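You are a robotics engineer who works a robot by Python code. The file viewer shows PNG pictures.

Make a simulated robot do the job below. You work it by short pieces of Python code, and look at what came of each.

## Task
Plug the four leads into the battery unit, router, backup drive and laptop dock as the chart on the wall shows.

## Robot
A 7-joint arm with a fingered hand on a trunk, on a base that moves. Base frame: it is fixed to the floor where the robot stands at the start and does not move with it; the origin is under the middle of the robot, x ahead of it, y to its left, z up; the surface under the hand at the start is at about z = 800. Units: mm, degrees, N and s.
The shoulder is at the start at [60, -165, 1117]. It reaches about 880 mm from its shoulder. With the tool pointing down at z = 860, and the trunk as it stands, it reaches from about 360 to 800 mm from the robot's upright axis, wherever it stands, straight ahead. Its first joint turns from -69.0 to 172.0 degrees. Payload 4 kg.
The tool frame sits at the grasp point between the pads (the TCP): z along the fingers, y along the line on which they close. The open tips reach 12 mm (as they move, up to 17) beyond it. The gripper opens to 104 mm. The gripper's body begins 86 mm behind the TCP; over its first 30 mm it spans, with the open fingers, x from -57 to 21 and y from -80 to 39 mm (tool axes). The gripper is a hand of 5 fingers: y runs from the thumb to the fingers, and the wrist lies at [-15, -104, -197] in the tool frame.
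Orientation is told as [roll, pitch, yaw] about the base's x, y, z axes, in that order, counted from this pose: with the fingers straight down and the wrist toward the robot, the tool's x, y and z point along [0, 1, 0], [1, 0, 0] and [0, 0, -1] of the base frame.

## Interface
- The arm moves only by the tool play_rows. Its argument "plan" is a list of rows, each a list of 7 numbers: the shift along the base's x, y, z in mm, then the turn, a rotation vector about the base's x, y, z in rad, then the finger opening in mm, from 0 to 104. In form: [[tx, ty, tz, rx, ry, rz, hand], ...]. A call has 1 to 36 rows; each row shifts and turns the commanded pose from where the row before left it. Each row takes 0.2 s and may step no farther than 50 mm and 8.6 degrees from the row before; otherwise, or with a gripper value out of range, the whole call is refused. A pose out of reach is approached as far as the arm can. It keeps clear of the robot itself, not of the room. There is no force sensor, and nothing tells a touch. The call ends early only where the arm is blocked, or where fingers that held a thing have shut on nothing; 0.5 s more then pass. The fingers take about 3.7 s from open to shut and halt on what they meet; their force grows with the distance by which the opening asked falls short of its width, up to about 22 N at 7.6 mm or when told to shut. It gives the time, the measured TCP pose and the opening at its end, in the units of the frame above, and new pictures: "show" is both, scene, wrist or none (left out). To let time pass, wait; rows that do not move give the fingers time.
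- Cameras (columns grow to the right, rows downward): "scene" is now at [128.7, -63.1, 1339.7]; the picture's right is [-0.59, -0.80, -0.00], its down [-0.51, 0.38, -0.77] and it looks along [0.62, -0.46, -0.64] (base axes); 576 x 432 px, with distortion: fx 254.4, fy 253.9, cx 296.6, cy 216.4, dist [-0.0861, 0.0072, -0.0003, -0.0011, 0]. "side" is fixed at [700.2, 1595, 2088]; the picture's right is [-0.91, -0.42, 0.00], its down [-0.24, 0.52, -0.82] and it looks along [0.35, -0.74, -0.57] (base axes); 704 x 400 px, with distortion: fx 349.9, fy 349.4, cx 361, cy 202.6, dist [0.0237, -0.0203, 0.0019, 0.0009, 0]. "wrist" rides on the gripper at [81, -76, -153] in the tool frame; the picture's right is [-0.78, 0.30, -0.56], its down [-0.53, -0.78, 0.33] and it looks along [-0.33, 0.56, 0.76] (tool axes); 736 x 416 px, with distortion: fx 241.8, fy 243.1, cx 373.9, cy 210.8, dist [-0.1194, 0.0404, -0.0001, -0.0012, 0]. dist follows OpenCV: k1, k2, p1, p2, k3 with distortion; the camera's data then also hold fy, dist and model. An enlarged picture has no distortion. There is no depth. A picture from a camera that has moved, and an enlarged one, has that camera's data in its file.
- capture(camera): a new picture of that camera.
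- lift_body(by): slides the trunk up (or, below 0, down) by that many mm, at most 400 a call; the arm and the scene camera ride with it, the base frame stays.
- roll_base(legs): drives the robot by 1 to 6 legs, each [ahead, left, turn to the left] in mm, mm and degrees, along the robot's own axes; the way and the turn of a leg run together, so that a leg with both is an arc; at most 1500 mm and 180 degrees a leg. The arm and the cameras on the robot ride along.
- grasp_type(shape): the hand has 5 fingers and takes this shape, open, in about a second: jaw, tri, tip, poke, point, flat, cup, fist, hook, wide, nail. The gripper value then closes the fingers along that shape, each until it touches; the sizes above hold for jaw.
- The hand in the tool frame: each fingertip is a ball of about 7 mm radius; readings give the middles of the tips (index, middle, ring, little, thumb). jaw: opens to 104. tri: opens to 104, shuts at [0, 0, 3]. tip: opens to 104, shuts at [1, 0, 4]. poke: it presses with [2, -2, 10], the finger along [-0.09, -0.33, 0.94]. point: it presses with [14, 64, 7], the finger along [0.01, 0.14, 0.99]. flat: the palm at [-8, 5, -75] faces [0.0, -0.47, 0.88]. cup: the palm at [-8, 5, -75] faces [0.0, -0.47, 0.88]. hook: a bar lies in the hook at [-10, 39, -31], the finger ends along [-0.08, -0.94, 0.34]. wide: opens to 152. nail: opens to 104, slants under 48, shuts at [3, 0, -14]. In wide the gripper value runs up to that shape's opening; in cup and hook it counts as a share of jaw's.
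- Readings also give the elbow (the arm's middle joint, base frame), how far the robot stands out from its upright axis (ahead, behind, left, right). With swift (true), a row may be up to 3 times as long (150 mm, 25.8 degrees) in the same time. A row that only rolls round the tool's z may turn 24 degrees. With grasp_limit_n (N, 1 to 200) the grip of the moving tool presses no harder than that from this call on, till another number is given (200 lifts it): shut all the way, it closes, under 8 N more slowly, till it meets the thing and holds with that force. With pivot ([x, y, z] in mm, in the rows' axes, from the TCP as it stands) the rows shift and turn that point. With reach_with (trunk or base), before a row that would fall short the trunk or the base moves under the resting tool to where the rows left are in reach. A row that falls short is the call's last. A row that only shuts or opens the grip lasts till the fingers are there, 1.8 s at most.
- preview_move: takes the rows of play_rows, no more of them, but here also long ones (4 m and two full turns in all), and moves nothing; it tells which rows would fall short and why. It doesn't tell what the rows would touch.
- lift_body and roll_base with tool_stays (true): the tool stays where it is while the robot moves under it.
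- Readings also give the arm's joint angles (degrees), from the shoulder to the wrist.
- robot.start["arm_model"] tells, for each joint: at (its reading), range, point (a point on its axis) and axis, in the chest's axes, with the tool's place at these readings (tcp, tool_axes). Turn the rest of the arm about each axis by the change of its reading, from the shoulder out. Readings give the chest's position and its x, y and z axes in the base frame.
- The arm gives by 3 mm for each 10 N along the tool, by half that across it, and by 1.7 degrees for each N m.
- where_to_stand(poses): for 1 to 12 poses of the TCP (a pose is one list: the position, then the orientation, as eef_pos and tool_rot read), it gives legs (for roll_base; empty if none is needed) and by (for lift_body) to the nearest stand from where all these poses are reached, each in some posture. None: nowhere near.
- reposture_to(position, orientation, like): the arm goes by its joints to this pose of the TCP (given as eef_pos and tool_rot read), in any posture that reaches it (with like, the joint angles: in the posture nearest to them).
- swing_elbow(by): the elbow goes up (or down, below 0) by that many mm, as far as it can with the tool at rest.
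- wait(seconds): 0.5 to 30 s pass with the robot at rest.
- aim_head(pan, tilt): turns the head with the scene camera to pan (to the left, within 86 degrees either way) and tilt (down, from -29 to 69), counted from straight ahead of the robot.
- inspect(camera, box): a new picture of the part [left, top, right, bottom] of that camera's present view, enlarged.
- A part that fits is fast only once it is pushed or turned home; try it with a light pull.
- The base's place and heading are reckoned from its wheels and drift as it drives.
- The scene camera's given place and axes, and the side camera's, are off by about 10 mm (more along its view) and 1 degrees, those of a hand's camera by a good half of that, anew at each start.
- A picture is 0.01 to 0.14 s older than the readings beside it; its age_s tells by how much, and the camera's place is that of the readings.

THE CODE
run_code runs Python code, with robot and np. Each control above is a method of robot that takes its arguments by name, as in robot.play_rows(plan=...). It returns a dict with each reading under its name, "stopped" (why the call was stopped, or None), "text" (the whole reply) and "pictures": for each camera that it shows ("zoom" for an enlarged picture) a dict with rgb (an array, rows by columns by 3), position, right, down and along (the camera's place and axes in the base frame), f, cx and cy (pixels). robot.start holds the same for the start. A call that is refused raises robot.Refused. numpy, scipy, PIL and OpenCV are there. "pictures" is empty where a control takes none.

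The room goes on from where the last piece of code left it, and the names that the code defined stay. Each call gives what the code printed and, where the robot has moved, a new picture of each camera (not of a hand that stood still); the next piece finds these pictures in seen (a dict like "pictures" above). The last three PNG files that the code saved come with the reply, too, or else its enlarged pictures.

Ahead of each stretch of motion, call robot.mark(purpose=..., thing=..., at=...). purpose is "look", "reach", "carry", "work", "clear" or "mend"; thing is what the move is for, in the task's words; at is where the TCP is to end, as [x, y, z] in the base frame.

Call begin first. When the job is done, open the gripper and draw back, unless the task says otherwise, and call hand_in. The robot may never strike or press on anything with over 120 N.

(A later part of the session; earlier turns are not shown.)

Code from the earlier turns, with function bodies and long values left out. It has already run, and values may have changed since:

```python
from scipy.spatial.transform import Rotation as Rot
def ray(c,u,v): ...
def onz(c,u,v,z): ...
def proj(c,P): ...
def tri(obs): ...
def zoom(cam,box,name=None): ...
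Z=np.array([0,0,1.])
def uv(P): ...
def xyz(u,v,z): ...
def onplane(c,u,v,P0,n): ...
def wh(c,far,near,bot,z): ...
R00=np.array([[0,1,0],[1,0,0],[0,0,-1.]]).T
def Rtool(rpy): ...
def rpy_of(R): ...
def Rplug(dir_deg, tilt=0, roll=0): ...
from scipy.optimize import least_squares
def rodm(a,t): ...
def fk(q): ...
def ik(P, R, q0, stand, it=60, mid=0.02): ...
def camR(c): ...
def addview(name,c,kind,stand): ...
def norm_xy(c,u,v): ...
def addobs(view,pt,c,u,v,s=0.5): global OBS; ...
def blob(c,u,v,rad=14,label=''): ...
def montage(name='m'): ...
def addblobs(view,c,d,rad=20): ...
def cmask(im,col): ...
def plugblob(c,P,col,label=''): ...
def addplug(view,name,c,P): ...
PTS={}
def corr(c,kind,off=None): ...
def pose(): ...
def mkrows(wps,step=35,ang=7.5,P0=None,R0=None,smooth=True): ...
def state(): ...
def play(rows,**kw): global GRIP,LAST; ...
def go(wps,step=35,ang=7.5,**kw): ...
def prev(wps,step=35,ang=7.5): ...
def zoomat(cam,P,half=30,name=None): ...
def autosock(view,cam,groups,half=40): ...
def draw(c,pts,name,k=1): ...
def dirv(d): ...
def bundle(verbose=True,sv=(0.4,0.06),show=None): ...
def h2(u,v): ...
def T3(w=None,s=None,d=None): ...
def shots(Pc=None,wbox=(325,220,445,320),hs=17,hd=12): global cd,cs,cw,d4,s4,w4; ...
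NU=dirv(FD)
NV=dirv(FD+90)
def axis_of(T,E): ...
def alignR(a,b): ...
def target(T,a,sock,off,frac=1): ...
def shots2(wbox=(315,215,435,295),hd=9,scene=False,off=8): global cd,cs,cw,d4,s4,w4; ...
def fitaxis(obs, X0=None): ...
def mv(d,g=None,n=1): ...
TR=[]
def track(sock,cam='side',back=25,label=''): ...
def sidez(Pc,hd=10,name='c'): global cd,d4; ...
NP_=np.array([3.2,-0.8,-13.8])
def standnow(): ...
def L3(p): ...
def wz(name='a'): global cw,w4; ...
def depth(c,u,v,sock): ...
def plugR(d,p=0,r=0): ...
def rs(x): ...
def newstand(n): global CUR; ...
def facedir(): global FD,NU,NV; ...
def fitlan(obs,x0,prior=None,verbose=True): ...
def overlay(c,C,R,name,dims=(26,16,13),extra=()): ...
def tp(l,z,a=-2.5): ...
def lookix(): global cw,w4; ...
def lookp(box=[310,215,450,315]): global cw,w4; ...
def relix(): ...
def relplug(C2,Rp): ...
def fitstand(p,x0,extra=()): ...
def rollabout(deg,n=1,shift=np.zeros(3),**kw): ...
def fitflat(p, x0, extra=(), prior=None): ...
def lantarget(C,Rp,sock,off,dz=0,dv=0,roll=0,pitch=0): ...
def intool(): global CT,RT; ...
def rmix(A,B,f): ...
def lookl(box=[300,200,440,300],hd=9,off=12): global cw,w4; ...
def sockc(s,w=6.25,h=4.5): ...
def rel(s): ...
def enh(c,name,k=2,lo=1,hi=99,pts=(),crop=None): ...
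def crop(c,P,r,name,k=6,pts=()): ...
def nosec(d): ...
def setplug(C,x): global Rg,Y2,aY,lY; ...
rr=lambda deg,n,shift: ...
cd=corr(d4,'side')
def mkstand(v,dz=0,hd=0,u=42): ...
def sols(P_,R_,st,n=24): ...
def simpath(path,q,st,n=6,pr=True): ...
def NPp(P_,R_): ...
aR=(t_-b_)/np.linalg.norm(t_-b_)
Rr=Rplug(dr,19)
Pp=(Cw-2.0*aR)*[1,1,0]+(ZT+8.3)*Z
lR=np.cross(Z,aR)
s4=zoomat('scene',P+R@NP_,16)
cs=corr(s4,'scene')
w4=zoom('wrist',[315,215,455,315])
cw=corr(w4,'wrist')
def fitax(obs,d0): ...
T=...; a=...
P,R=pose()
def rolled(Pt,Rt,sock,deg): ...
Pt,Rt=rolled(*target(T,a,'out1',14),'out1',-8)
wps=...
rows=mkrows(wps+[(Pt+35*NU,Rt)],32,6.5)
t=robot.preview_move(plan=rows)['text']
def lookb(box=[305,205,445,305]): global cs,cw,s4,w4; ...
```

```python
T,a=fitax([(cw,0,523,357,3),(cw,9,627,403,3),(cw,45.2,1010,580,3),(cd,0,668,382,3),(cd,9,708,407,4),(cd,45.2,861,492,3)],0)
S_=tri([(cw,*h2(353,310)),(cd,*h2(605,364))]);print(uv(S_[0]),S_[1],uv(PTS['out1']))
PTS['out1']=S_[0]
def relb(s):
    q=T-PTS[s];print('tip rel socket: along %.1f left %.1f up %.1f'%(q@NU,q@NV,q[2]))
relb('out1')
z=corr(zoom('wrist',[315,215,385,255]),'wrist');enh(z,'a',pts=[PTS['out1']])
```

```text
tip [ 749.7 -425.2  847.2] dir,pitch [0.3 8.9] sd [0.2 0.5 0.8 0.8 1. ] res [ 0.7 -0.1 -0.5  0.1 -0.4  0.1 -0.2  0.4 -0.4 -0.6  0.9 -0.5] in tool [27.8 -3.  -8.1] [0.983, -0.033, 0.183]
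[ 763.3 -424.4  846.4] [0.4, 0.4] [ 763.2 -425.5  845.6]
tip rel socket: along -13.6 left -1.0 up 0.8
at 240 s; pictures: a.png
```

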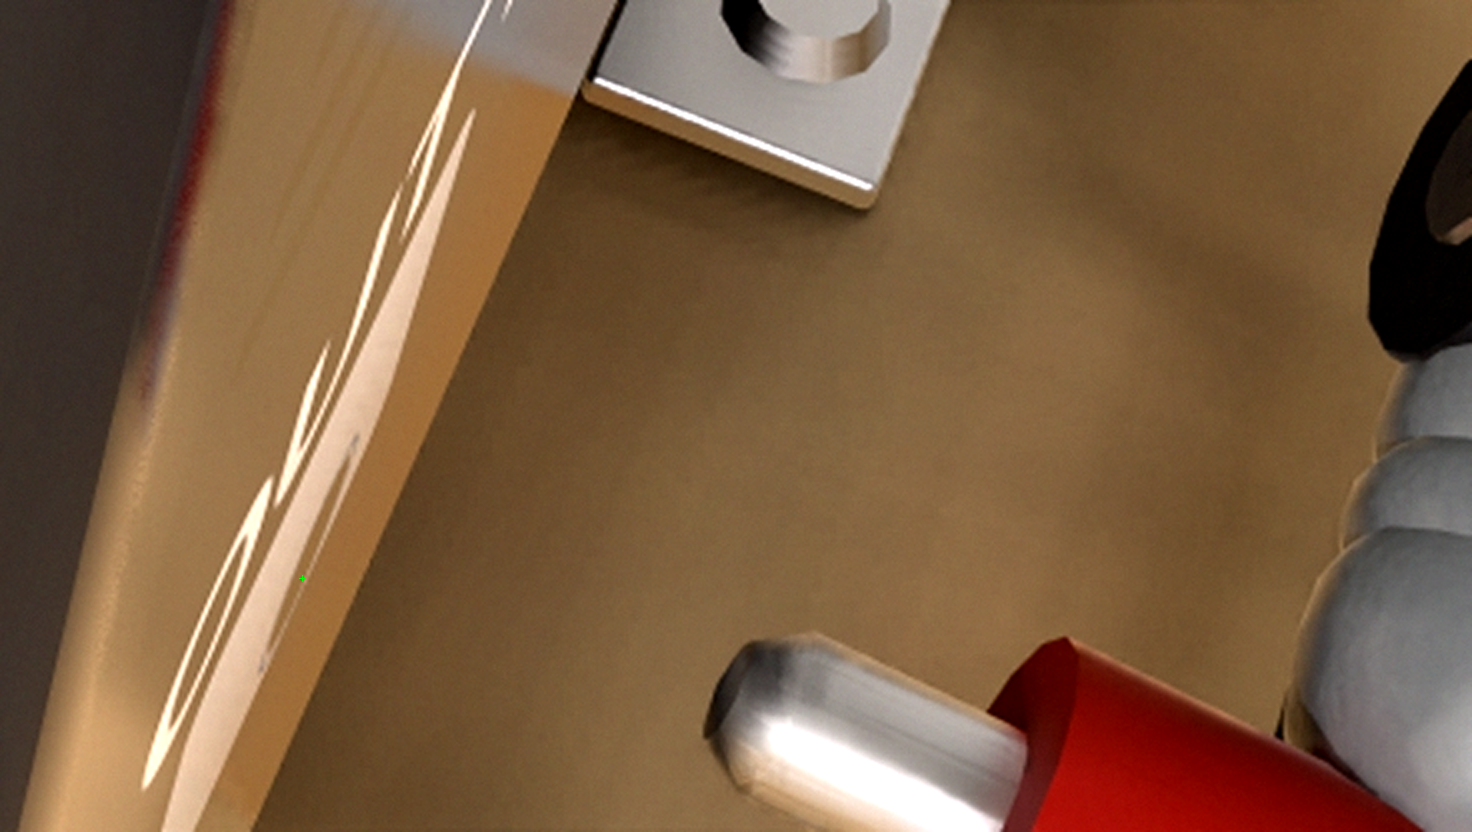

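```python
S_=tri([(z,*h2(308.5,554.5)),(cd,*h2(605,364))]);print(uv(S_[0]),S_[1]);PTS['out1']=S_[0];relb('out1')
P,R=pose();TTb,aTb=R.T@(T-P),R.T@a
BK=[onz(cw,*h2(*q),801.5) for q in [(363,729),(423,572),(582,157),(621,55)]]
Pt,Rt=target(T,a,'out1',5,frac=0.8)
go([(Pt,Rt)],6,3.5);lookb();track('out1',label='-5')
```

```text
[ 763.4 -425.6  845.8] [0.1, 0.1]
tip rel socket: along -13.7 left 0.3 up 1.4
t 240.8 stopped None uvz [ 733.3 -428.7  834.3] rot [12.8, -7.0, -113.2] gap 3.5 tips [6.0, 7.8, -13.4] [3.7, -12.2, -14.9] q [78.3, 52.5, -121.1, 63.5, -122.6, 73.8, -32.5] elbow [ 443.5 -401.3 1212.2] base [6.8, -103.7, -0.4] chest [9.2, -109.9, 1264.7]
 err [0.43 0.47 2.03] [ 0.24 -0.21  0.12]
at 241 s; pictures: scene, wrist, side, b.png, c.png, t.png
```

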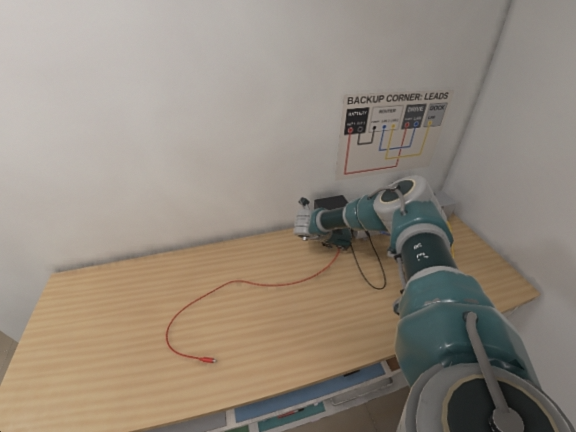

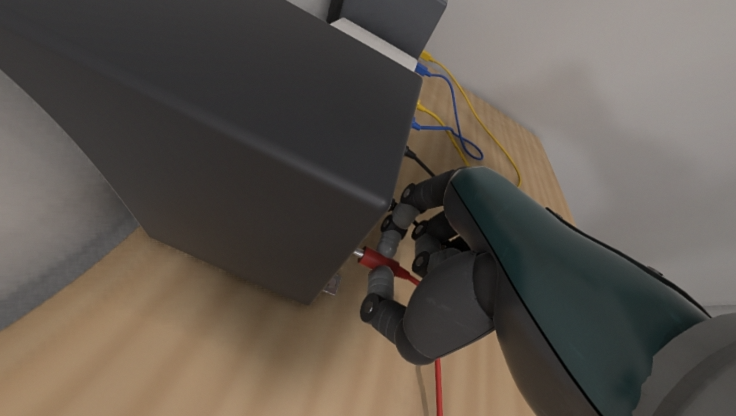

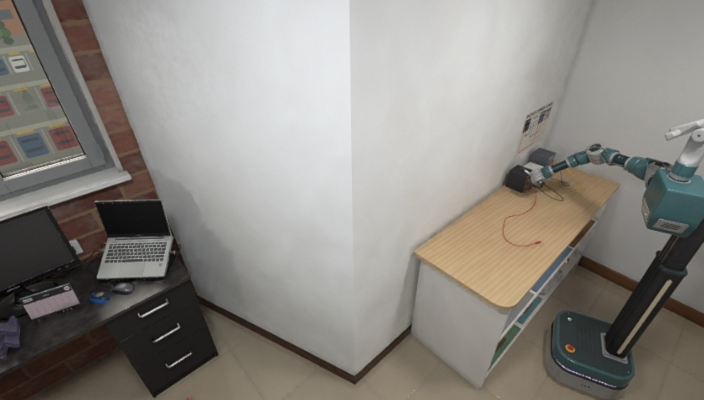

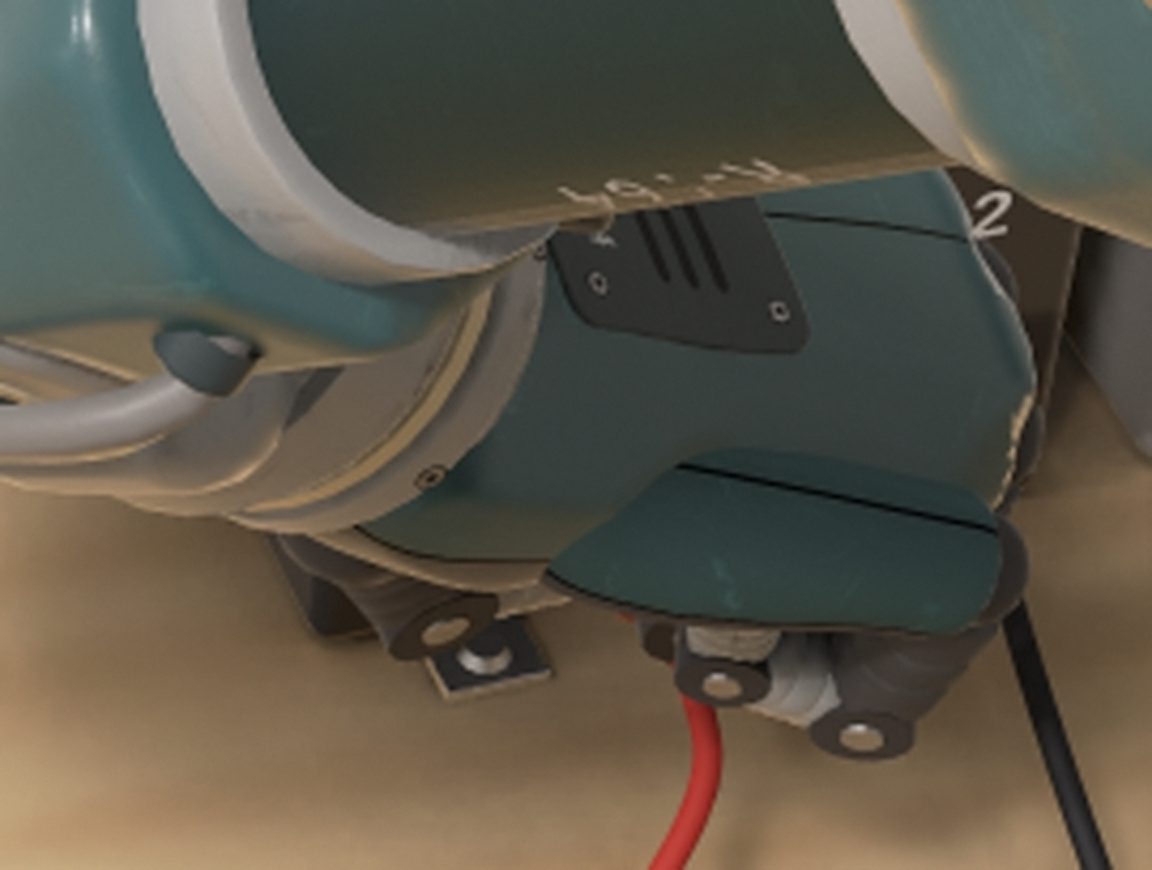

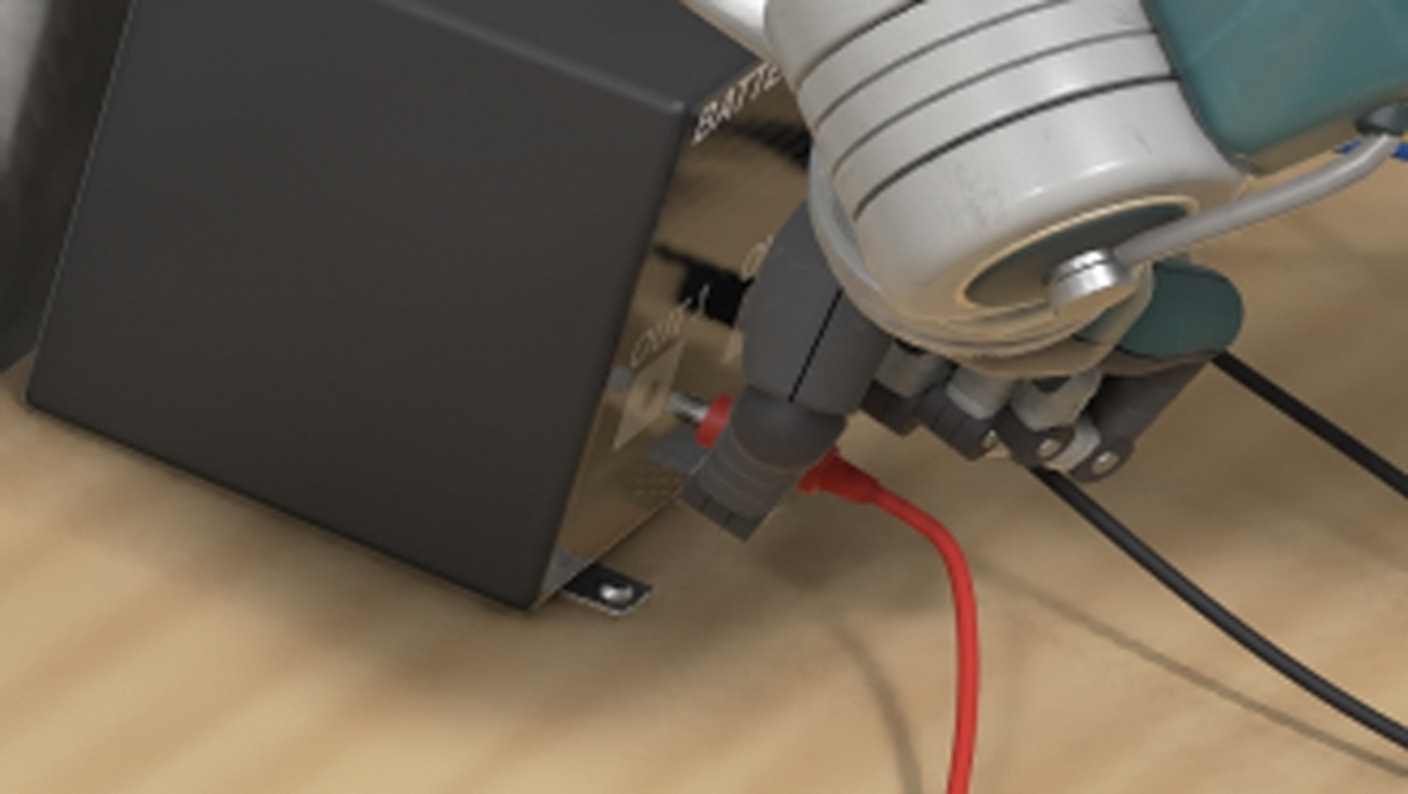

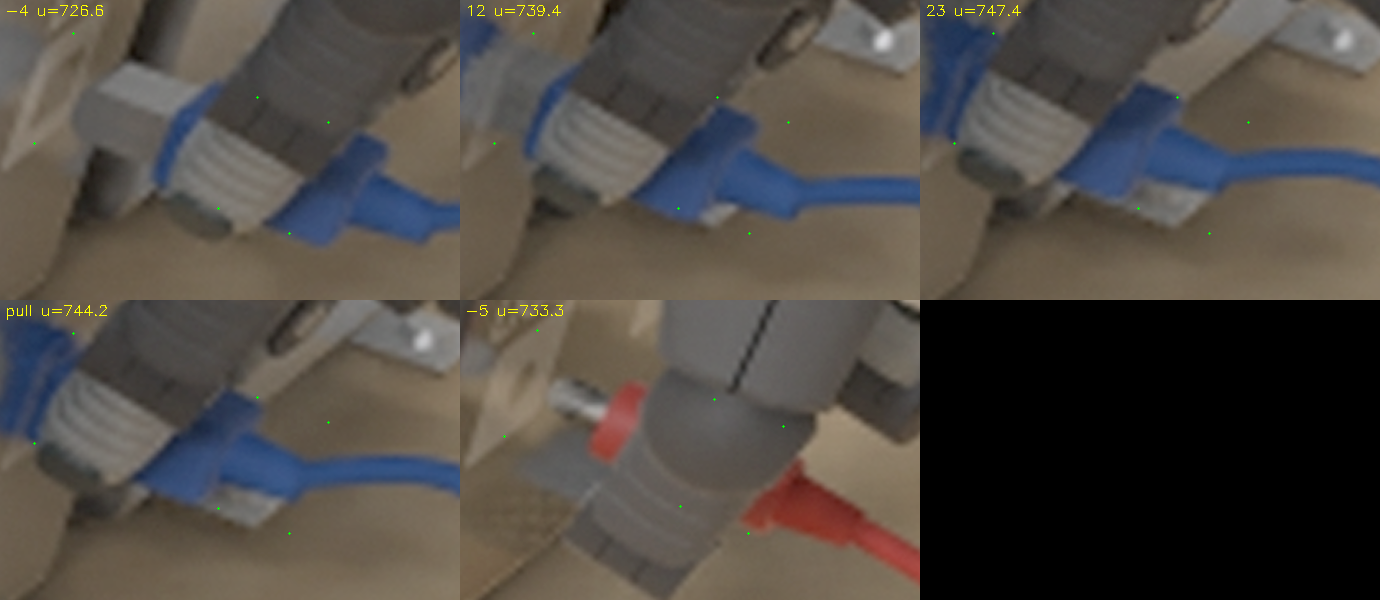

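```python
P,R=pose();T,a=P+R@TTb,R@aTb;relb('out1')
draw(cw,BK+[T,T-9*a,T-45.2*a,PTS['out1']],'a',2)
crop(cd,PTS['out1']-10*NU,40,'c',8,[PTS['out1']-d*NU for d in (0,5,14)])
```

```text
tip rel socket: along -4.6 left 0.5 up 2.1
at 241 s; pictures: a.png, c.png
```

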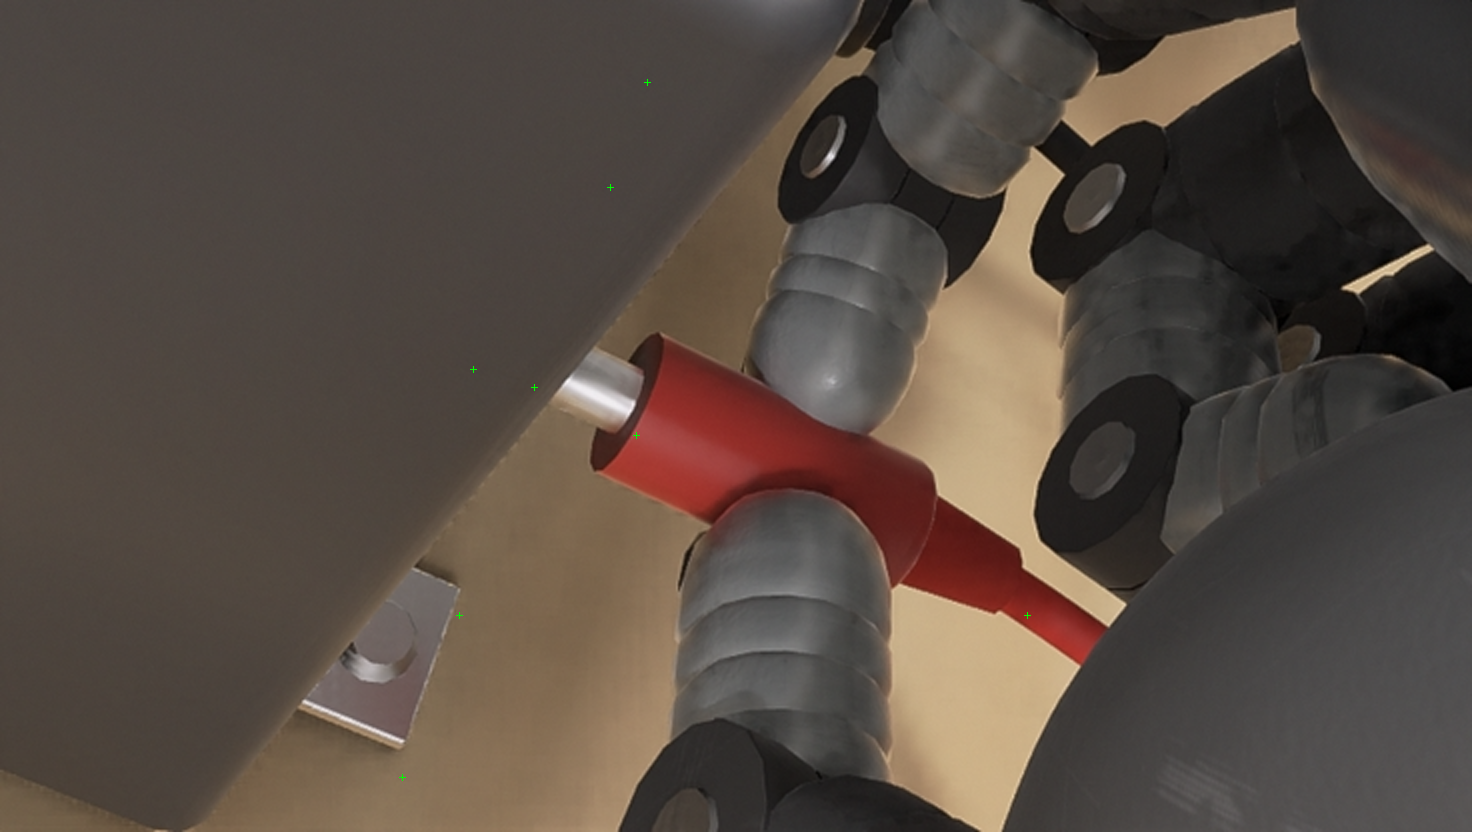

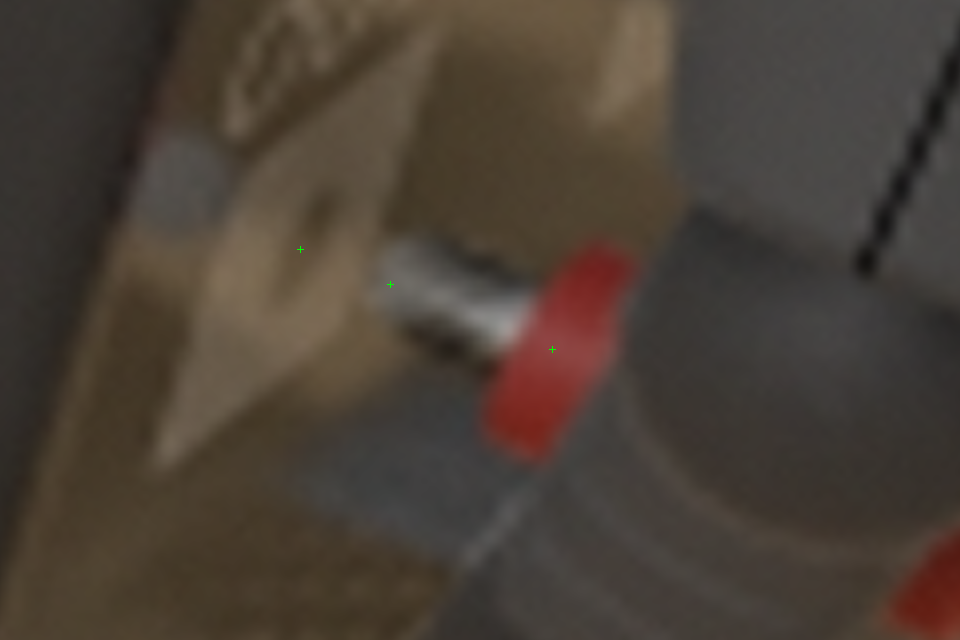

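```python
robot.mark(purpose='work',thing='red lead into battery OUT 1',at=L3(pose()[0]+18*NU))
TR.clear();track('out1',label='-5')
play(mv(5*NU-0.3*Z,n=2)+mv(8*NU+0.6*NV,n=4));lookb();track('out1',label='8');draw(w4,[],'a',2)
```

```text
t 242.5 stopped None uvz [ 742.4 -429.1  832.4] rot [12.7, -7.2, -113.2] gap 3.8 tips [5.2, 7.6, -13.2] [3.7, -12.2, -14.9] q [77.4, 50.5, -120.6, 59.4, -121.4, 72.9, -34.6] elbow [ 450.2 -389.7 1206.2] base [6.7, -103.6, -0.5] chest [6.4, -109.9, 1263.8]
at 243 s; pictures: scene, wrist, side, c.png, t.png, a.png
```

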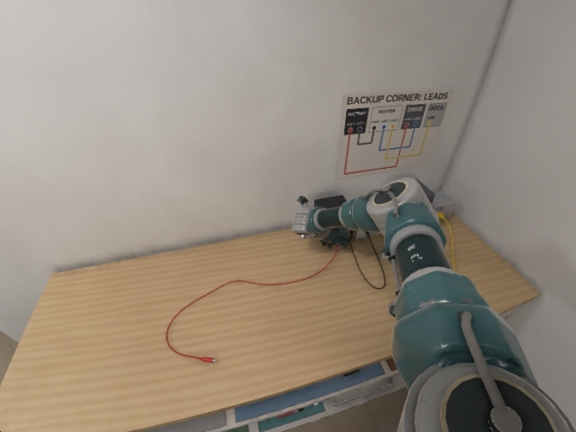

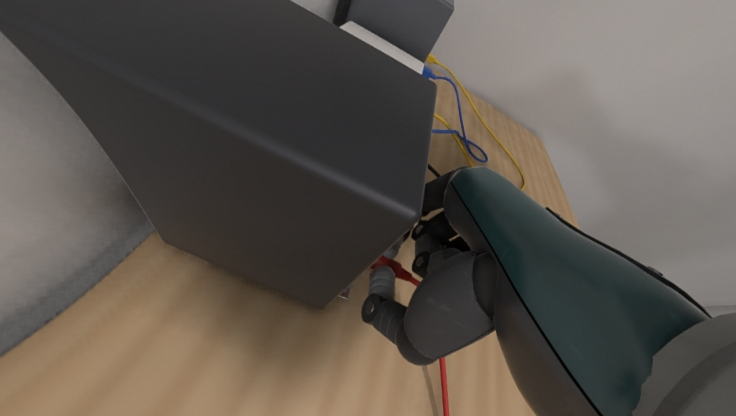

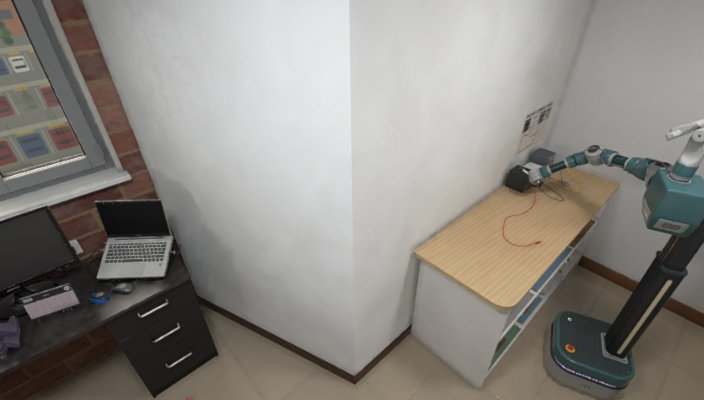

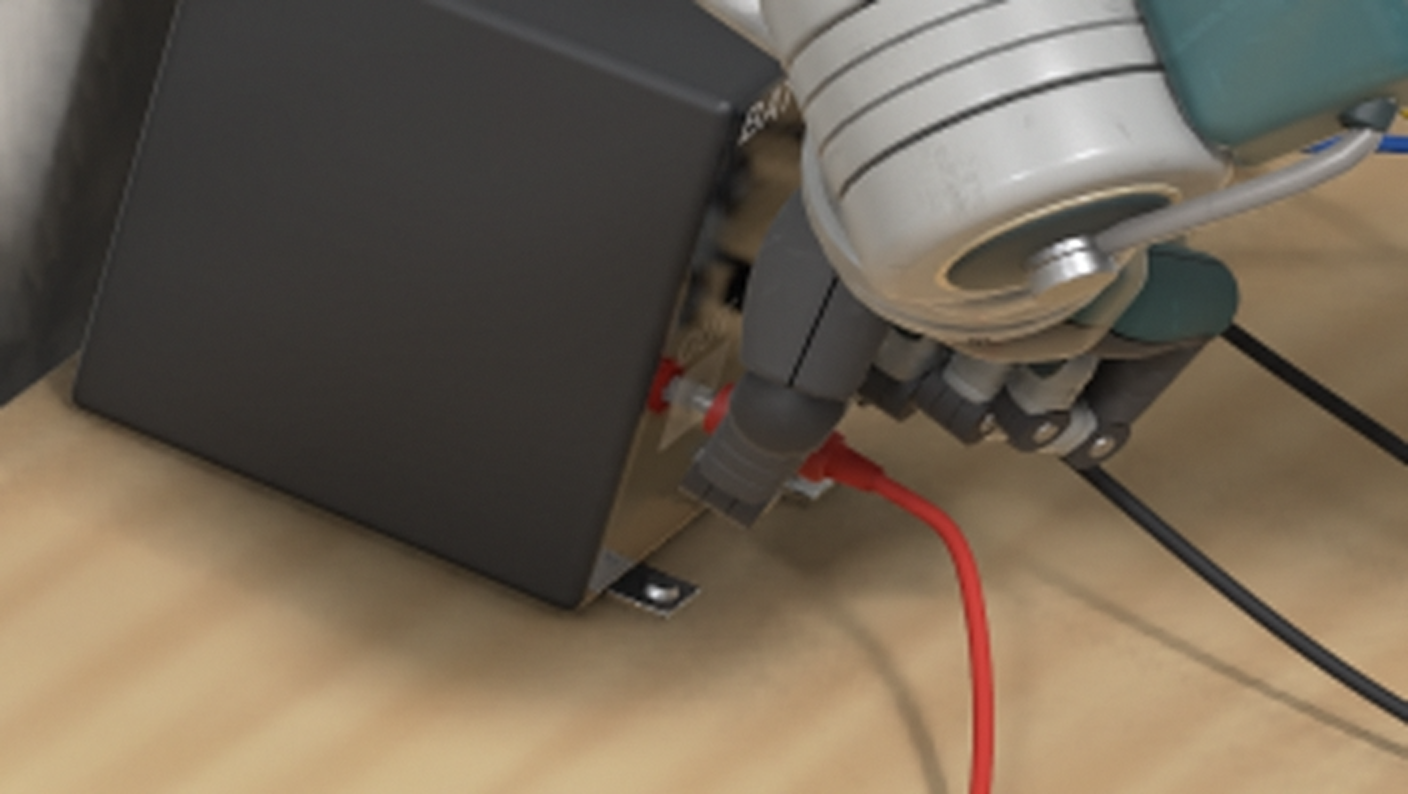

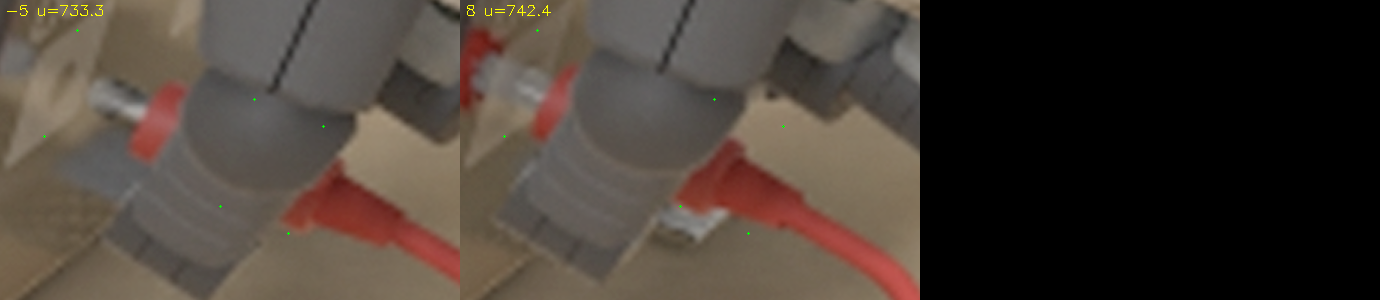

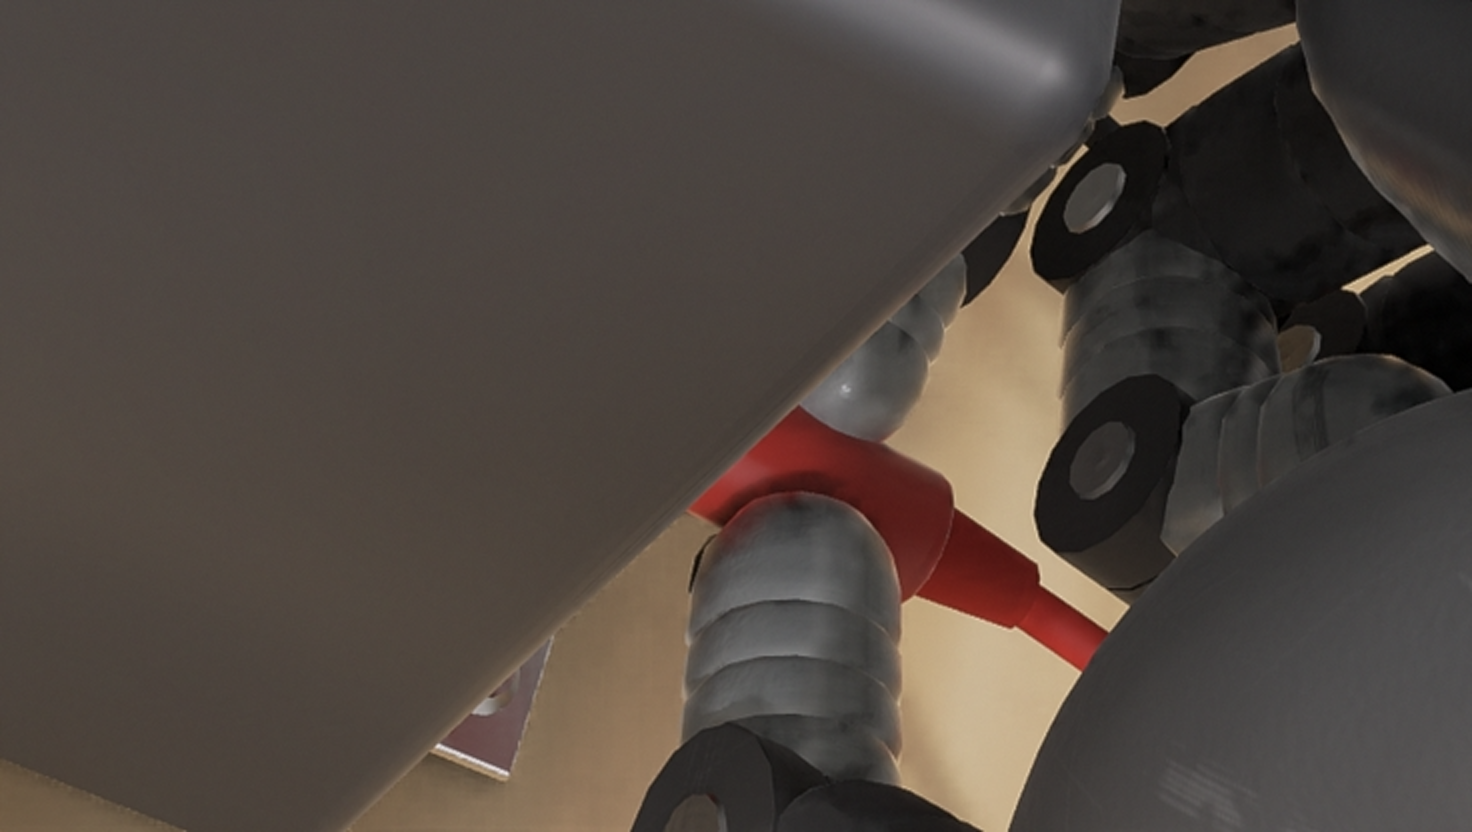

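```python
play(mv(0.5*NU)+mv(10*NU+1.2*NV+0.5*Z,n=5),grasp_limit_n=200);lookb();track('out1',label='18.5');draw(w4,[],'a',2)
```

```text
t 244.0 stopped None uvz [ 748.4 -429.7  832.7] rot [12.6, -7.2, -113.2] gap 3.9 tips [3.9, 8.9, -13.0] [2.8, -12.2, -14.8] q [76.6, 48.8, -120.1, 55.8, -120.4, 72.2, -36.5] elbow [ 455.7 -383.4 1201.6] base [6.6, -103.6, -0.5] chest [4.8, -109.2, 1264.8]
at 244 s; pictures: scene, wrist, side, c.png, t.png, a.png
```

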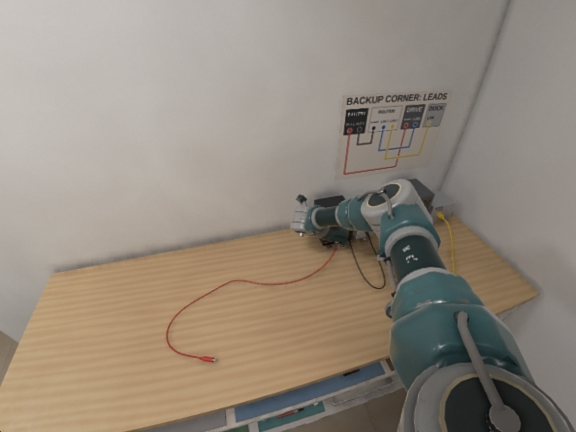

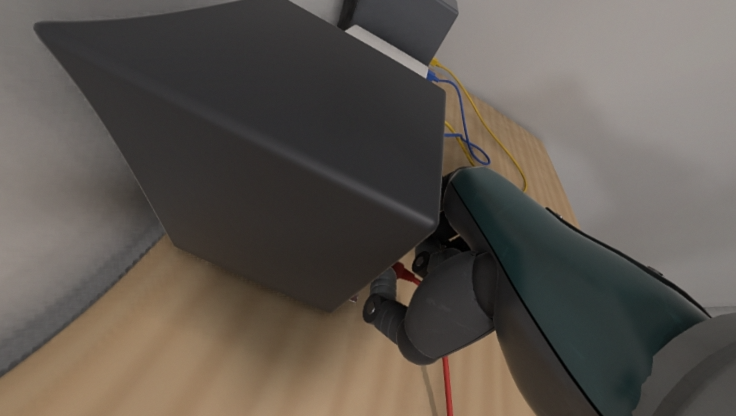

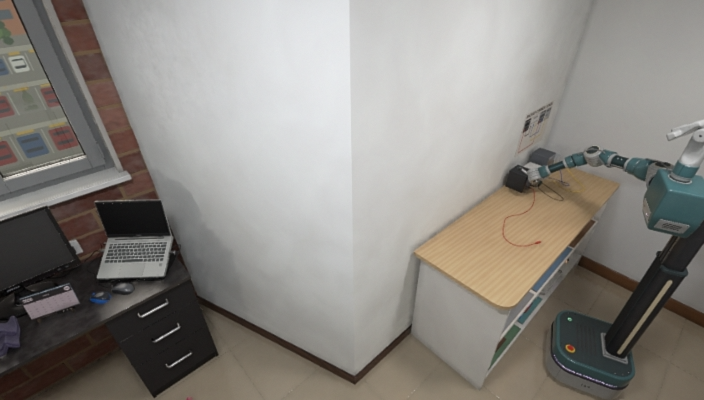

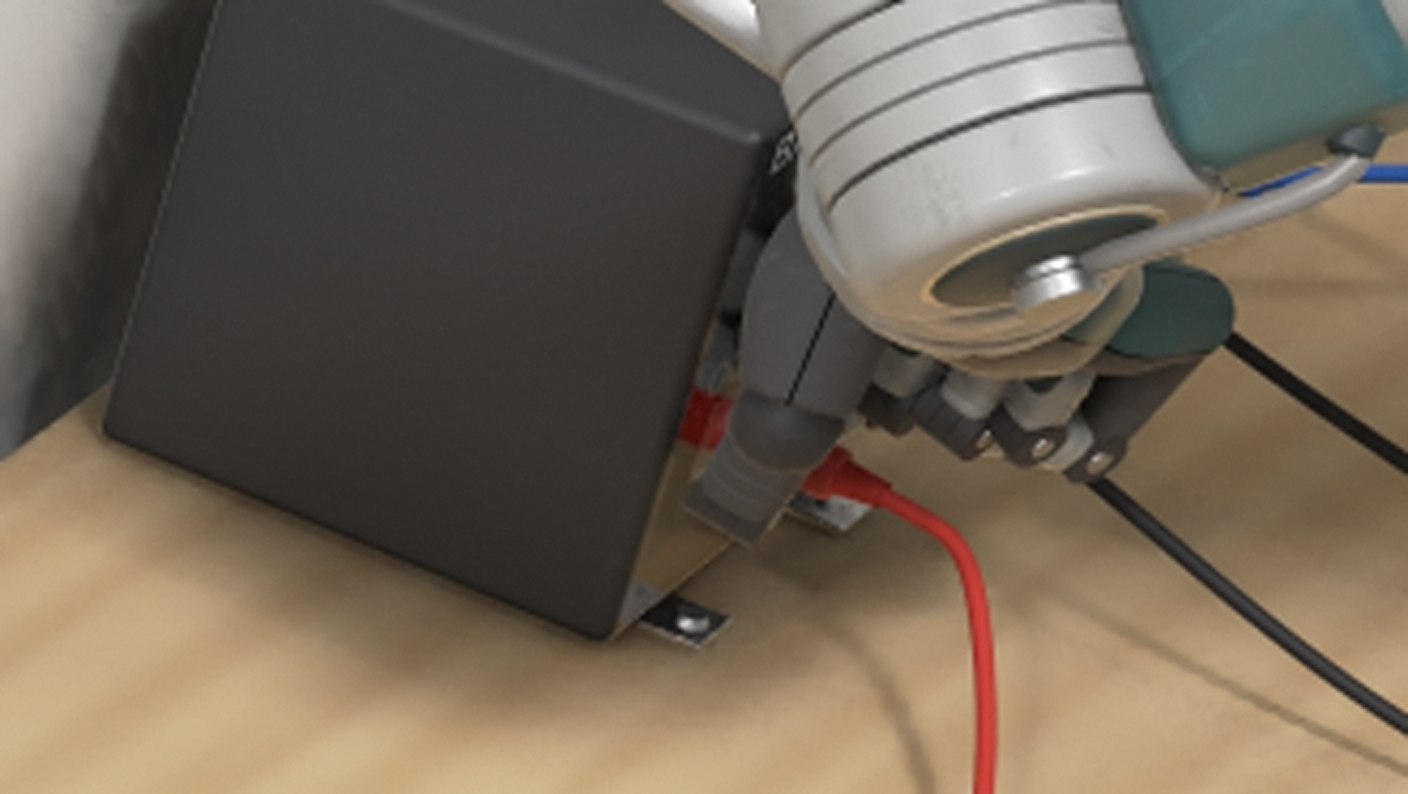

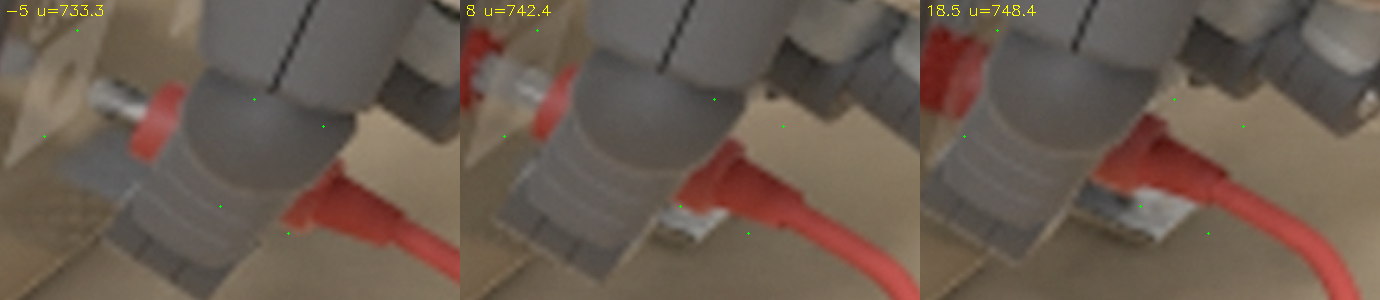

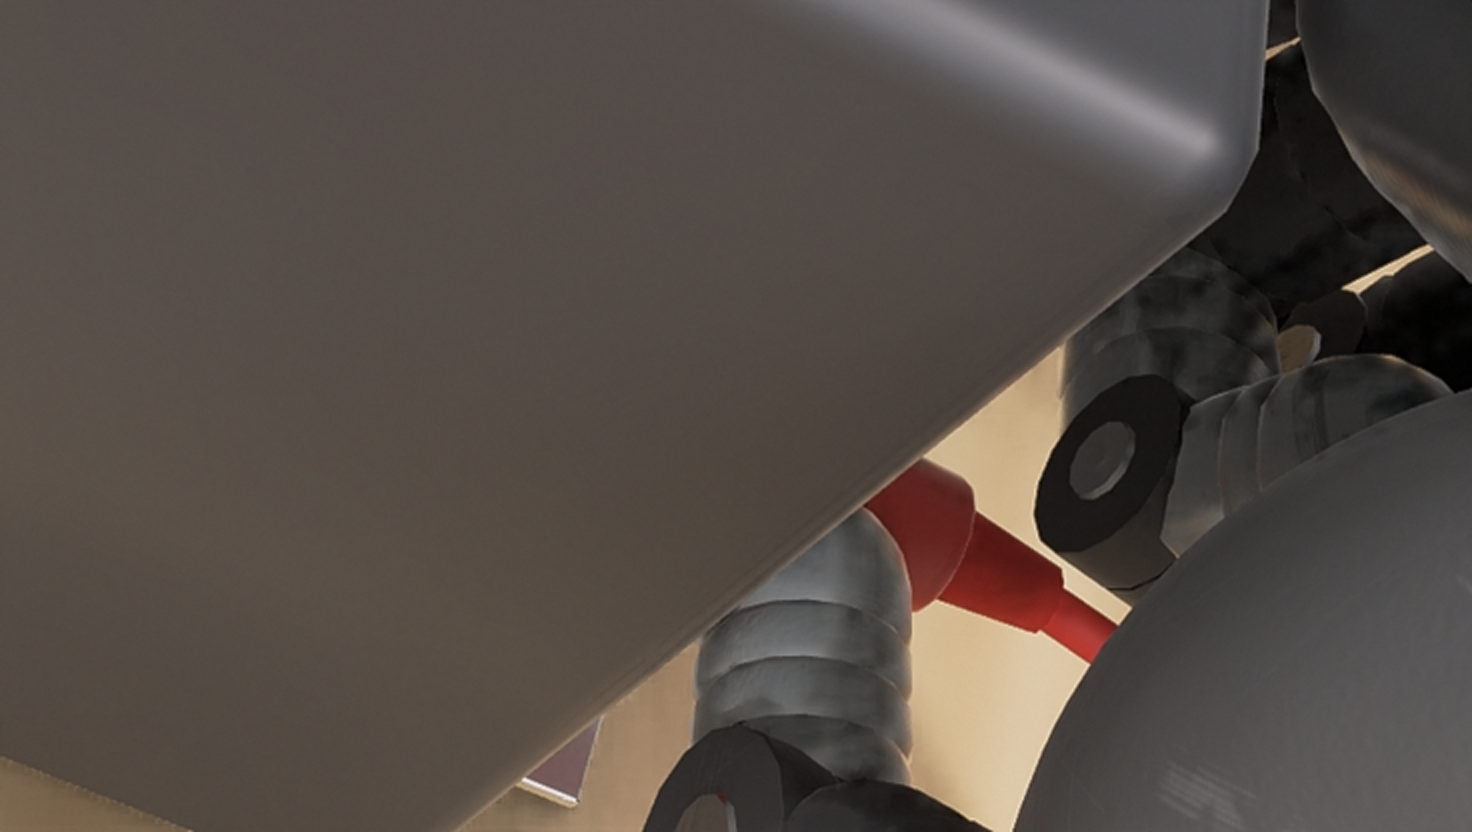

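```python
play(mv(-14*NU-1.2*NV,n=5));track('out1',label='pull')
seen['scene']=robot.capture(camera='scene')['pictures']['scene'];c0=corr(seen['scene'],'scene')
B1=onz(c0,208,359,805.5);print(uv(B1))
s4=zoomat('scene',B1,12);cs=corr(s4,'scene');draw(s4,[],'b',2);draw(zoom('wrist',[305,205,445,305]),[],'a',2)
```

```text
t 245.2 stopped None uvz [ 747.4 -426.9  833.3] rot [13.0, -7.1, -113.0] gap 3.4 tips [3.9, 8.9, -13.0] [4.9, -12.2, -15.0] q [77.6, 50.8, -120.4, 60.0, -121.9, 72.9, -34.3] elbow [ 452.1 -390.9 1207.6] base [7.1, -103.8, -0.4] chest [9.3, -113.0, 1264.8]
[480.8  24.2 805.5]
at 245 s; pictures: scene, wrist, side, t.png, b.png, a.png
```

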